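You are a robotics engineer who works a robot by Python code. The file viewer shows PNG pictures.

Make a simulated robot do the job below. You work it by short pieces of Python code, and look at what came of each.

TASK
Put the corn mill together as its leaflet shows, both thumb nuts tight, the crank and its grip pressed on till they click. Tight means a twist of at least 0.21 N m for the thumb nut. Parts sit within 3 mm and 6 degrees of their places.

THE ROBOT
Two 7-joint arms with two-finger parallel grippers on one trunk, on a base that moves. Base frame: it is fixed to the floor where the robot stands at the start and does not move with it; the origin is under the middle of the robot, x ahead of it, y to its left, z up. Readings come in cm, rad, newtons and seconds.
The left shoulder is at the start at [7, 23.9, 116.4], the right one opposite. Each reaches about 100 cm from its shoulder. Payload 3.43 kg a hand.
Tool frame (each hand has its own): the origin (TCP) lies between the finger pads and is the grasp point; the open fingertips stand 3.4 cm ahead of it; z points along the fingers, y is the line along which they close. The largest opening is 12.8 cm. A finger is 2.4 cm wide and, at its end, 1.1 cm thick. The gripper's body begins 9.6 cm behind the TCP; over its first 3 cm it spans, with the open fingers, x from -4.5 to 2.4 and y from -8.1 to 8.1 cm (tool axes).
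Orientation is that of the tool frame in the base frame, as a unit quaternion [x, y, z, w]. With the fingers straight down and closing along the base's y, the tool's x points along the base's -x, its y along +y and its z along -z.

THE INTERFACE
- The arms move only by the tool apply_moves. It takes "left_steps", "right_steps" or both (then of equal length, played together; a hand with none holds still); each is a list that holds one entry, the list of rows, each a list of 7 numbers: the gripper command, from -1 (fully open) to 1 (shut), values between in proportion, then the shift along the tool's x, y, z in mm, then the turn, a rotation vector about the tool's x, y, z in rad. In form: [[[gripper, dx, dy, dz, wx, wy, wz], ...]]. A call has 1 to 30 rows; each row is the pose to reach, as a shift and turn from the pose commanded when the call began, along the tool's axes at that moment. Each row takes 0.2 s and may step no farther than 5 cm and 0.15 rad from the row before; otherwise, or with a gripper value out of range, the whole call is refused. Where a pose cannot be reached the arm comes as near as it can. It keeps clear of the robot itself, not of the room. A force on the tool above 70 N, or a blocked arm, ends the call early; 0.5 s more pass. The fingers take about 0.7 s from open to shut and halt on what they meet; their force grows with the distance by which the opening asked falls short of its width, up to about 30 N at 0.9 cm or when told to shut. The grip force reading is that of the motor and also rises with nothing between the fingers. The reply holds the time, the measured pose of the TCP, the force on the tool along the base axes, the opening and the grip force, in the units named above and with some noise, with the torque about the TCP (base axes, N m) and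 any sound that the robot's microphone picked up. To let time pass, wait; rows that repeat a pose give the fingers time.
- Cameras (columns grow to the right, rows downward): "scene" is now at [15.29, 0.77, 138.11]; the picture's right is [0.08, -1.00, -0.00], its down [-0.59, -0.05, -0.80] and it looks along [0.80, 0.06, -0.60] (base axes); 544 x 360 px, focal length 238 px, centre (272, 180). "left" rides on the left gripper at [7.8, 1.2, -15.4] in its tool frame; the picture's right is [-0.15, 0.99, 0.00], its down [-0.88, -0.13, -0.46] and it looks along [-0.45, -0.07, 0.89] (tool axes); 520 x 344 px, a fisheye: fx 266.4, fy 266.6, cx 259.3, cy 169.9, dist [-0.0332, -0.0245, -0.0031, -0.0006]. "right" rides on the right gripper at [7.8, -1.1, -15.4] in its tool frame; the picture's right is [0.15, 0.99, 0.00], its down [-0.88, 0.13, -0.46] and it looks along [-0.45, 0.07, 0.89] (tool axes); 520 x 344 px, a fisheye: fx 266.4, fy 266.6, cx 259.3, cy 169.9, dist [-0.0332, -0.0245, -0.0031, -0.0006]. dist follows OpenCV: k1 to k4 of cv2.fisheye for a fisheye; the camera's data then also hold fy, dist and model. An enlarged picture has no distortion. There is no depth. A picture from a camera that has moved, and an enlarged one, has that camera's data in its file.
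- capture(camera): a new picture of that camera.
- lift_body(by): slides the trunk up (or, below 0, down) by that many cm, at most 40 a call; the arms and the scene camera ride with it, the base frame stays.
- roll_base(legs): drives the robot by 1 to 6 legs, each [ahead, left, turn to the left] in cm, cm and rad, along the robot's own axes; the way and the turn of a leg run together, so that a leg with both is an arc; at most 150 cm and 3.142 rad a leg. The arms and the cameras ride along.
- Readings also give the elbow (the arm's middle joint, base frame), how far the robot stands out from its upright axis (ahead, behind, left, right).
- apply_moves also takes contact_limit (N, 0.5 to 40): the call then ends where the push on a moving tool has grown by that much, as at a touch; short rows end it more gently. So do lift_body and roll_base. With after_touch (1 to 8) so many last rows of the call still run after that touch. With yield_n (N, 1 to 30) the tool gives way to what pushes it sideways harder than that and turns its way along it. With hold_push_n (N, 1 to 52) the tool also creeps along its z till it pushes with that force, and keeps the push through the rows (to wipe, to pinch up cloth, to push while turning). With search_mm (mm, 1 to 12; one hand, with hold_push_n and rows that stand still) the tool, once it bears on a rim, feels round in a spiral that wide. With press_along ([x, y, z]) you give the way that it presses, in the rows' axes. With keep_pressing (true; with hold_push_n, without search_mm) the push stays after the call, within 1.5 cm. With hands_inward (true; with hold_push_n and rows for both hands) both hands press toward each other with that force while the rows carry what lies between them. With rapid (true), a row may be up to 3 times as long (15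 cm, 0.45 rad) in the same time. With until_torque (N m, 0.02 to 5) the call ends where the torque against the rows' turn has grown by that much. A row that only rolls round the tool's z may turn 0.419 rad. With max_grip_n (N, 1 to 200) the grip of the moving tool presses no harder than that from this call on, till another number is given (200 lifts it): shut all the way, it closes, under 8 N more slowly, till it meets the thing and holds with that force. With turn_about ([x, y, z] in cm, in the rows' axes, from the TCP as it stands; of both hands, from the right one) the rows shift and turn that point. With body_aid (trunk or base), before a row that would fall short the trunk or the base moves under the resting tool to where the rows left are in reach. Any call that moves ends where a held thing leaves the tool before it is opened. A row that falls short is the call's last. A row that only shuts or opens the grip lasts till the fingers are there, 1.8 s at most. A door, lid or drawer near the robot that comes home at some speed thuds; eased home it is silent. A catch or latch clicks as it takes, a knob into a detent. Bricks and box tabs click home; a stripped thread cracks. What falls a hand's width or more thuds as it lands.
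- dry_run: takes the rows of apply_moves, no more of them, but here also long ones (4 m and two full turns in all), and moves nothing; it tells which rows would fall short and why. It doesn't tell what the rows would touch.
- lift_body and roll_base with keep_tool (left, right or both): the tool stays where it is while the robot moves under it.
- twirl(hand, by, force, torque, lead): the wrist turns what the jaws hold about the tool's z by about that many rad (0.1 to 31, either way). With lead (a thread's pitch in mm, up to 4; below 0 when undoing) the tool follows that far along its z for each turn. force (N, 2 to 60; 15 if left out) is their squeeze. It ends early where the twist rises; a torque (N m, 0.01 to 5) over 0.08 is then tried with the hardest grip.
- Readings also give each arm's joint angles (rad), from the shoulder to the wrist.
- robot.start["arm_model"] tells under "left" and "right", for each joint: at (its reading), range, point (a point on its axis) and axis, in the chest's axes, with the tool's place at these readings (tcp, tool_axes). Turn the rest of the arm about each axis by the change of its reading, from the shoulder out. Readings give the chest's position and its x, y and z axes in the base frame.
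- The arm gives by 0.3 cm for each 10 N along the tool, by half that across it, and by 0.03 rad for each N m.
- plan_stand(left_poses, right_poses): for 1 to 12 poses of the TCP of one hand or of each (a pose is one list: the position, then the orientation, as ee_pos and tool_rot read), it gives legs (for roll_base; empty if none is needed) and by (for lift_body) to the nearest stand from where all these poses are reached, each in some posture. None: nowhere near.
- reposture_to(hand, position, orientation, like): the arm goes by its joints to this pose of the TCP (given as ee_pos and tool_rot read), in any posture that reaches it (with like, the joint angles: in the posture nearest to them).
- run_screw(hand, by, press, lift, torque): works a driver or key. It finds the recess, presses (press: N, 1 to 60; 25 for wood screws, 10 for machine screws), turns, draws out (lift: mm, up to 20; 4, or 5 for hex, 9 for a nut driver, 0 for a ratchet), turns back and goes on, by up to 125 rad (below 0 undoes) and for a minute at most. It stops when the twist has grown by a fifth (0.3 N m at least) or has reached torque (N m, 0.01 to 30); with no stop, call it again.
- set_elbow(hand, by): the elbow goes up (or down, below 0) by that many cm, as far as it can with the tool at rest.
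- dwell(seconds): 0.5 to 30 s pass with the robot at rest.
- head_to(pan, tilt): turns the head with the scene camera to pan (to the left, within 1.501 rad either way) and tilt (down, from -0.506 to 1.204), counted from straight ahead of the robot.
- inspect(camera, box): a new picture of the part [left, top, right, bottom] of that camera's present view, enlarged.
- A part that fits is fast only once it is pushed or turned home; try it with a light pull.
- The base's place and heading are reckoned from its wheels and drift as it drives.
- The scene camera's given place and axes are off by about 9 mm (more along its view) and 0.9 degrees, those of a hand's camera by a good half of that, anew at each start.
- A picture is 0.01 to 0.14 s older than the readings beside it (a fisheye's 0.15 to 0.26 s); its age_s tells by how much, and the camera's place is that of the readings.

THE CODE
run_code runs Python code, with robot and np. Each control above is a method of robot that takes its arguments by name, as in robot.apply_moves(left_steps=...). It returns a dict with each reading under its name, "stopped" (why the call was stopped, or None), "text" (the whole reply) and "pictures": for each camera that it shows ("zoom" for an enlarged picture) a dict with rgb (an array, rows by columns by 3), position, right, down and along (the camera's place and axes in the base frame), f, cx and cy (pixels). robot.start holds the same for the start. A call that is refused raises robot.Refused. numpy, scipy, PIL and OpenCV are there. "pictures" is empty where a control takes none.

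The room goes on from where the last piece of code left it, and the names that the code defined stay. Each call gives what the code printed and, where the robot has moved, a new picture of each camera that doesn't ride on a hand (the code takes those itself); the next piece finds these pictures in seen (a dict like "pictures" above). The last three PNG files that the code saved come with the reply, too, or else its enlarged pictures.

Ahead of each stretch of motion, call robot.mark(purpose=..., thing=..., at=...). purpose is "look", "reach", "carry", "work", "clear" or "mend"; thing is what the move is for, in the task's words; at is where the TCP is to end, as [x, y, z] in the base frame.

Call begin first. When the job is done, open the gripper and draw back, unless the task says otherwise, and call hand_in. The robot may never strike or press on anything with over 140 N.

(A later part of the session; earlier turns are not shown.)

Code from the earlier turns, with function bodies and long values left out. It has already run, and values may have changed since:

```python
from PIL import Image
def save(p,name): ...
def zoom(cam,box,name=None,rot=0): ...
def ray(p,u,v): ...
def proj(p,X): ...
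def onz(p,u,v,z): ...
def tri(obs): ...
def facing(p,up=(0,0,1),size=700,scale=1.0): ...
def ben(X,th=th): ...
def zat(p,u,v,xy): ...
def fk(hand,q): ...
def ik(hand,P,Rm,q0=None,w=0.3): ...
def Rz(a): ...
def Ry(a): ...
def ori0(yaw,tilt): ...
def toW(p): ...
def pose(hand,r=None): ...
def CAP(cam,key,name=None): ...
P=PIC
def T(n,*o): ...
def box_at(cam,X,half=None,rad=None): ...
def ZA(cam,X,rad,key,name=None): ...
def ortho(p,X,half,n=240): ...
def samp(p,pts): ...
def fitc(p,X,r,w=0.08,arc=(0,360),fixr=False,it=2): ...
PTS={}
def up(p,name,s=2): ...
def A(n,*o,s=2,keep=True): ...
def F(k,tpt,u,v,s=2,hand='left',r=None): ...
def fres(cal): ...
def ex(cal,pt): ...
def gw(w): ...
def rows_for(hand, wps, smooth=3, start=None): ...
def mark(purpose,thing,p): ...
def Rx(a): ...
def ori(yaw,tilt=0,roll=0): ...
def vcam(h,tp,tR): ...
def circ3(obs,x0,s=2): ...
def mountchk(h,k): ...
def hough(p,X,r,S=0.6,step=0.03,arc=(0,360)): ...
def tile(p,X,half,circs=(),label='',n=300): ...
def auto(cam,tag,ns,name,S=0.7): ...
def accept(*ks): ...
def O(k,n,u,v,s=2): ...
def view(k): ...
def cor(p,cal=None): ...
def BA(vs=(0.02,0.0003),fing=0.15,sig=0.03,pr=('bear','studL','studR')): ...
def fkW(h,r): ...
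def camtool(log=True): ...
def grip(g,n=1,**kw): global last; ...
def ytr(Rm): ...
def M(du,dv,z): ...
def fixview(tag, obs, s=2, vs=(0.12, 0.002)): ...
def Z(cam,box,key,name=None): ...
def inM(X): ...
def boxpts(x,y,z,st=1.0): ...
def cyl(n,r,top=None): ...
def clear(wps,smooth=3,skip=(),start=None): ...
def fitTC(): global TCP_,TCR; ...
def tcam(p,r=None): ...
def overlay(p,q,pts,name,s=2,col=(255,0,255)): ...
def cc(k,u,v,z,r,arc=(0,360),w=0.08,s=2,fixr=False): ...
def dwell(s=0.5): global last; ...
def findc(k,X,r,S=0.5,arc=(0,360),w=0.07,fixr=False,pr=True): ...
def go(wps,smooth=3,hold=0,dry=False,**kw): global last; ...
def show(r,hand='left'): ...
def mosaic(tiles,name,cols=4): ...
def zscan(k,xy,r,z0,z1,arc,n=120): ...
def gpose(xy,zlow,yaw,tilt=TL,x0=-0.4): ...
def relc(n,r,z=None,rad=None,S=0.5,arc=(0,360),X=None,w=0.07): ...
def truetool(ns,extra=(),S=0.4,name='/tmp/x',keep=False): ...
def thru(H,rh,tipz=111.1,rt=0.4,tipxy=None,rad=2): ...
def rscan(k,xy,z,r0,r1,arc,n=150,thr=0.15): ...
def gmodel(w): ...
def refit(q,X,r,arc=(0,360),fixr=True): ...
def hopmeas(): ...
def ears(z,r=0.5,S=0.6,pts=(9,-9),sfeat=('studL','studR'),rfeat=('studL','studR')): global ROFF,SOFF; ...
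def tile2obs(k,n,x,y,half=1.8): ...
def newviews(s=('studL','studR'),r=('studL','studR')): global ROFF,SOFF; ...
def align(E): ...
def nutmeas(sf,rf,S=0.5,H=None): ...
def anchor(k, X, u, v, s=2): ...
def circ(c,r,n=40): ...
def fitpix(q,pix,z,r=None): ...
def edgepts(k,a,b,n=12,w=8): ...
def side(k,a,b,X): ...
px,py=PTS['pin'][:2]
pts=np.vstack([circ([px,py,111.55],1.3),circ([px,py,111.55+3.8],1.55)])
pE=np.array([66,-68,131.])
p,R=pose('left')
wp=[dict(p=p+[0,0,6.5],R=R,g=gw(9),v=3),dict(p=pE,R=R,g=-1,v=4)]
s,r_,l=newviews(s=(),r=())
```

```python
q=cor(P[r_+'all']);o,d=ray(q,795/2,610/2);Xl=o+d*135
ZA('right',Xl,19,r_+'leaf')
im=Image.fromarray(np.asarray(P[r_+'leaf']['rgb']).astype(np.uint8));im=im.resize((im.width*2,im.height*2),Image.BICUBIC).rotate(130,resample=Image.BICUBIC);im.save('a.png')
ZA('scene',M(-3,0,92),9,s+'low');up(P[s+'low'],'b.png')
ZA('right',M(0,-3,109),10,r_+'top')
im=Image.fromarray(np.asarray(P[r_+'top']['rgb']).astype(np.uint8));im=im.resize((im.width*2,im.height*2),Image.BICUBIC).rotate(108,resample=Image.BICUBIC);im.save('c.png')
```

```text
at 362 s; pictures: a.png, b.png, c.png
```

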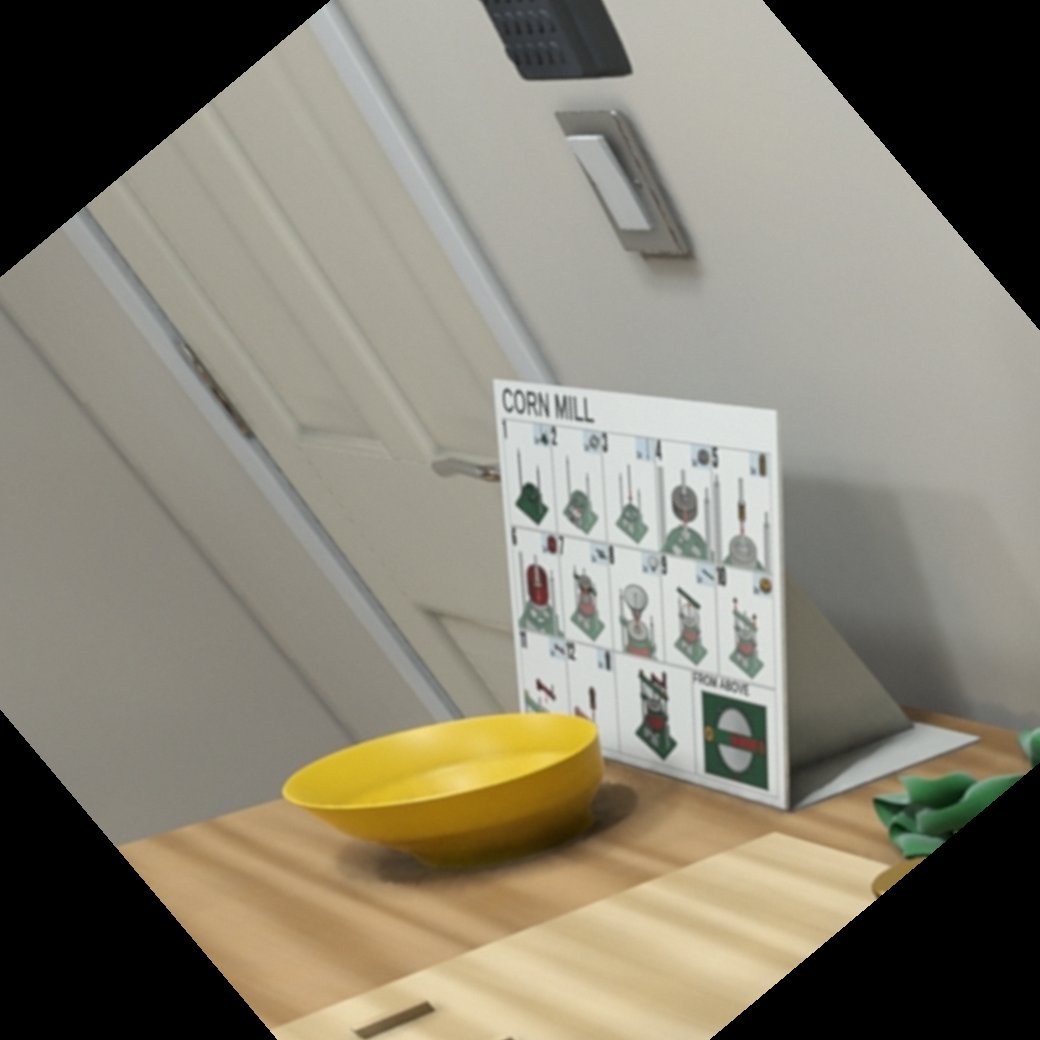

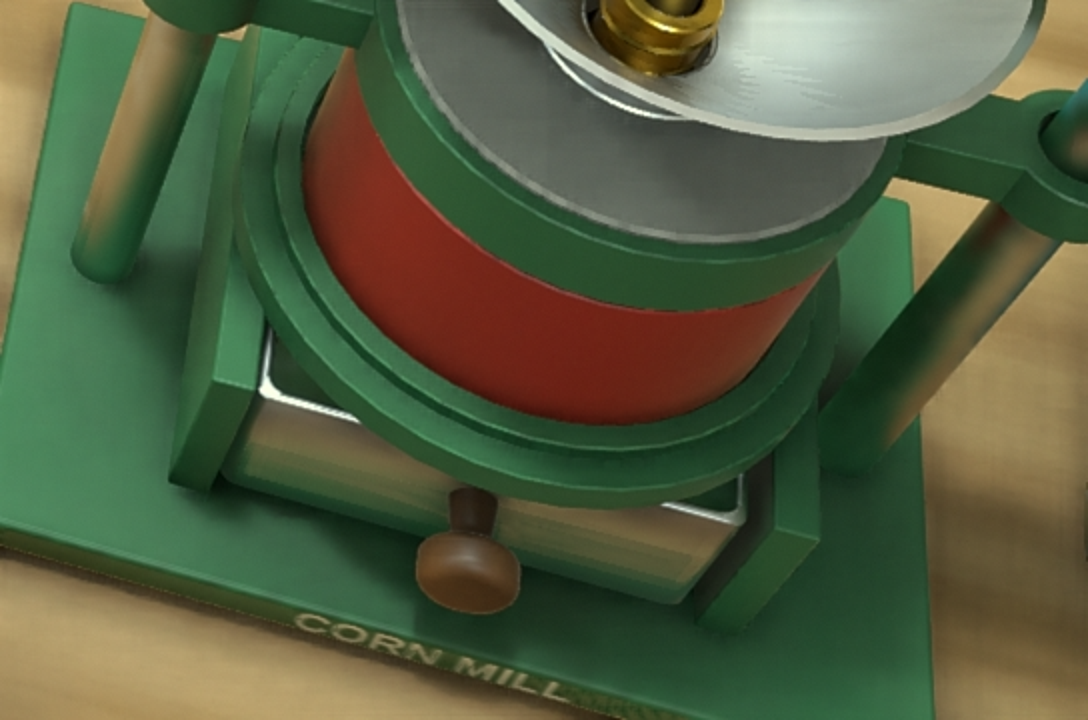

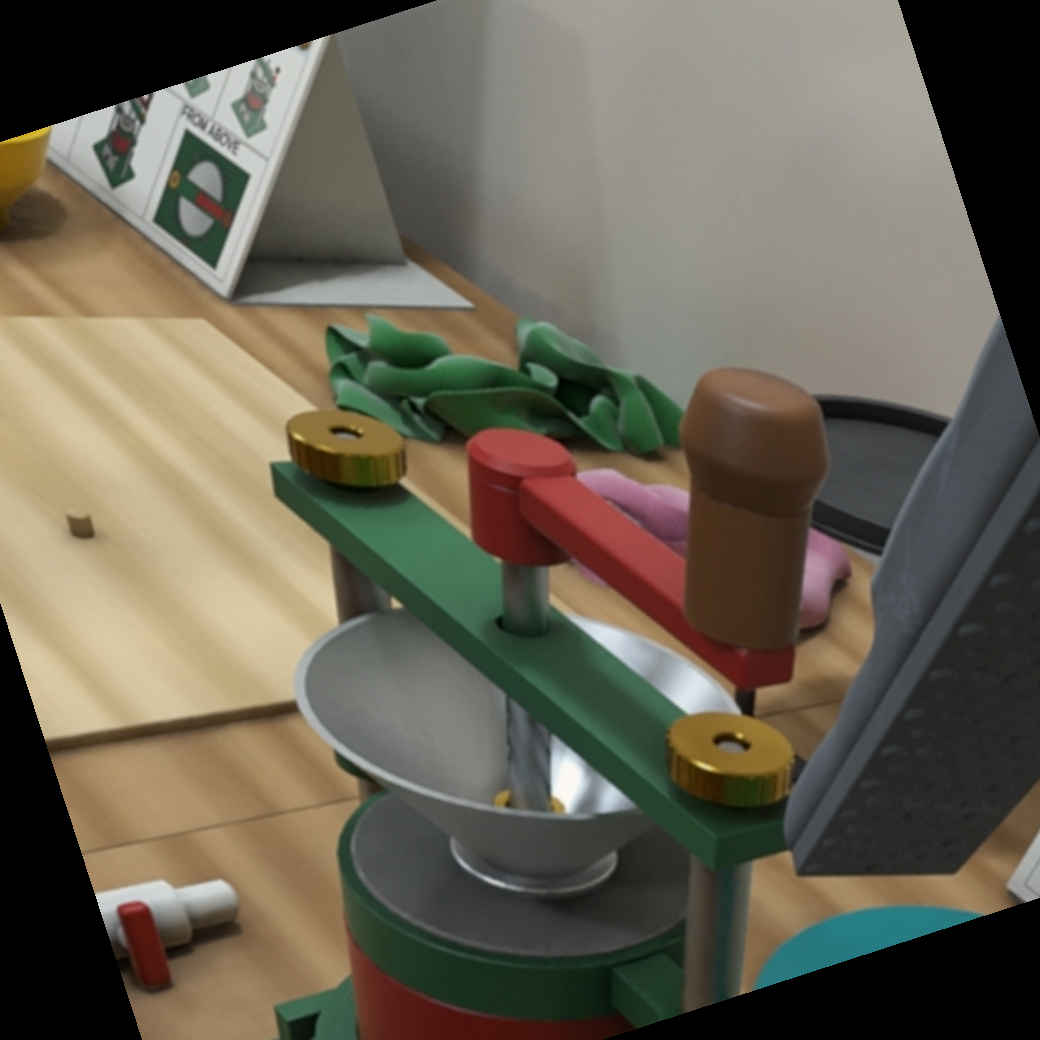

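```python
ZA('left',M(-4.5,0,90),8,l+'dr');up(P[l+'dr'],'a.png')
print({k:np.round(inM(v),2) for k,v in PTS.items() if len(v)==3 and np.hypot(*(np.array(v[:2])-PTS['bear'][:2]))<15 and v[2]<94})
```

```text
{'wLo': array([-5.71,  6.52, 91.5 ]), 'wLi': array([-5.72,  5.62, 91.53]), 'wRi': array([-5.74, -5.61, 91.54]), 'wRo': array([-5.73, -6.54, 91.51]), 'wLob': array([-5.72,  6.52, 86.49]), 'plFL': array([-7.81, 10.93, 86.04]), 'plFR': array([ -7.9 , -10.84,  86.28]), 'plBL': array([ 7.93, 10.95, 86.19]), 'bwR': array([ 5.56, -5.57, 91.61]), 'bwL': array([ 5.61,  5.55, 91.48])}
at 362 s; pictures: a.png
```

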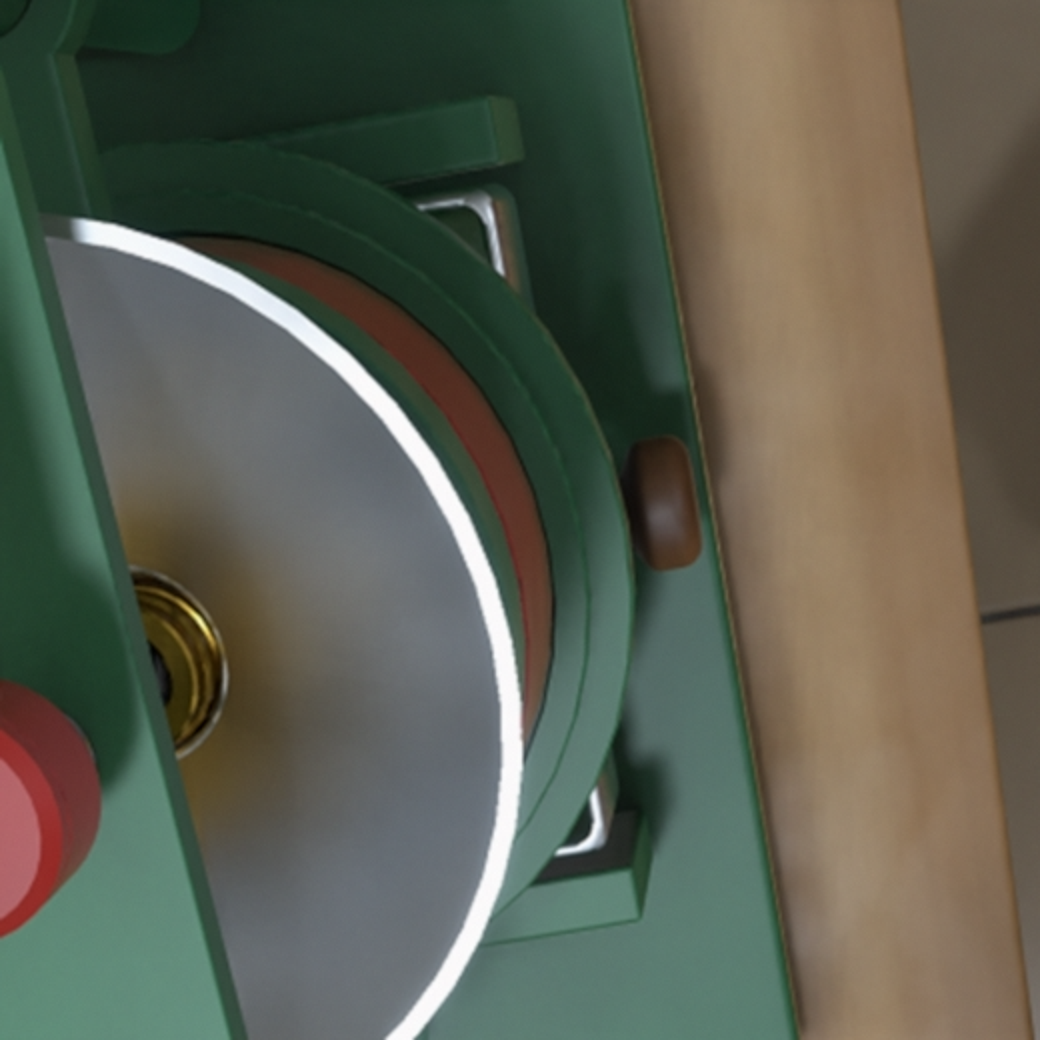

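```python
a=A('dL',(s+'low',257,395),(l+'dr',607,850),keep=False);b=A('dR',(s+'low',747,527),(l+'dr',490,190),keep=False)
c=A('wLi',(s+'low',252,388),(l+'dr',632,866),keep=False);d=A('wRi',(s+'low',776,531),(l+'dr',500,164),keep=False)
print([inM(x) for x in (a,b,c,d)]);print('drawer mid - wall mid',inM((a+b)/2)-inM((c+d)/2))
print({k:np.round(v,2) for k,v in PTS.items() if k.lower().startswith('d') or k.lower().startswith('tin')})
```

```text
dL [ 69.2  -64.33  90.83] [0.02, 0.02]
dR [ 69.17 -74.99  90.97] [0.04, 0.04]
wLi [ 68.77 -64.12  91.7 ] [0.04, 0.04]
wRi [ 68.87 -75.35  91.64] [0.05, 0.05]
[array([-5.42,  5.45, 90.83]), array([-5.57, -5.21, 90.97]), array([-5.85,  5.67, 91.7 ]), array([-5.87, -5.57, 91.64])]
drawer mid - wall mid [ 0.36  0.07 -0.77]
{'drFN': array([89.91, -1.92, 90.08]), 'drFF': array([100.56,  -1.61,  90.16]), 'drBN': array([89.69,  8.9 , 90.14]), 'drBF': array([100.38,   9.32,  90.  ]), 'drFNb': array([89.85, -2.05, 86.02])}
at 362 s; pictures: none, as the robot has not moved
```

Request:
hand_in()

```text
Handed in.
```

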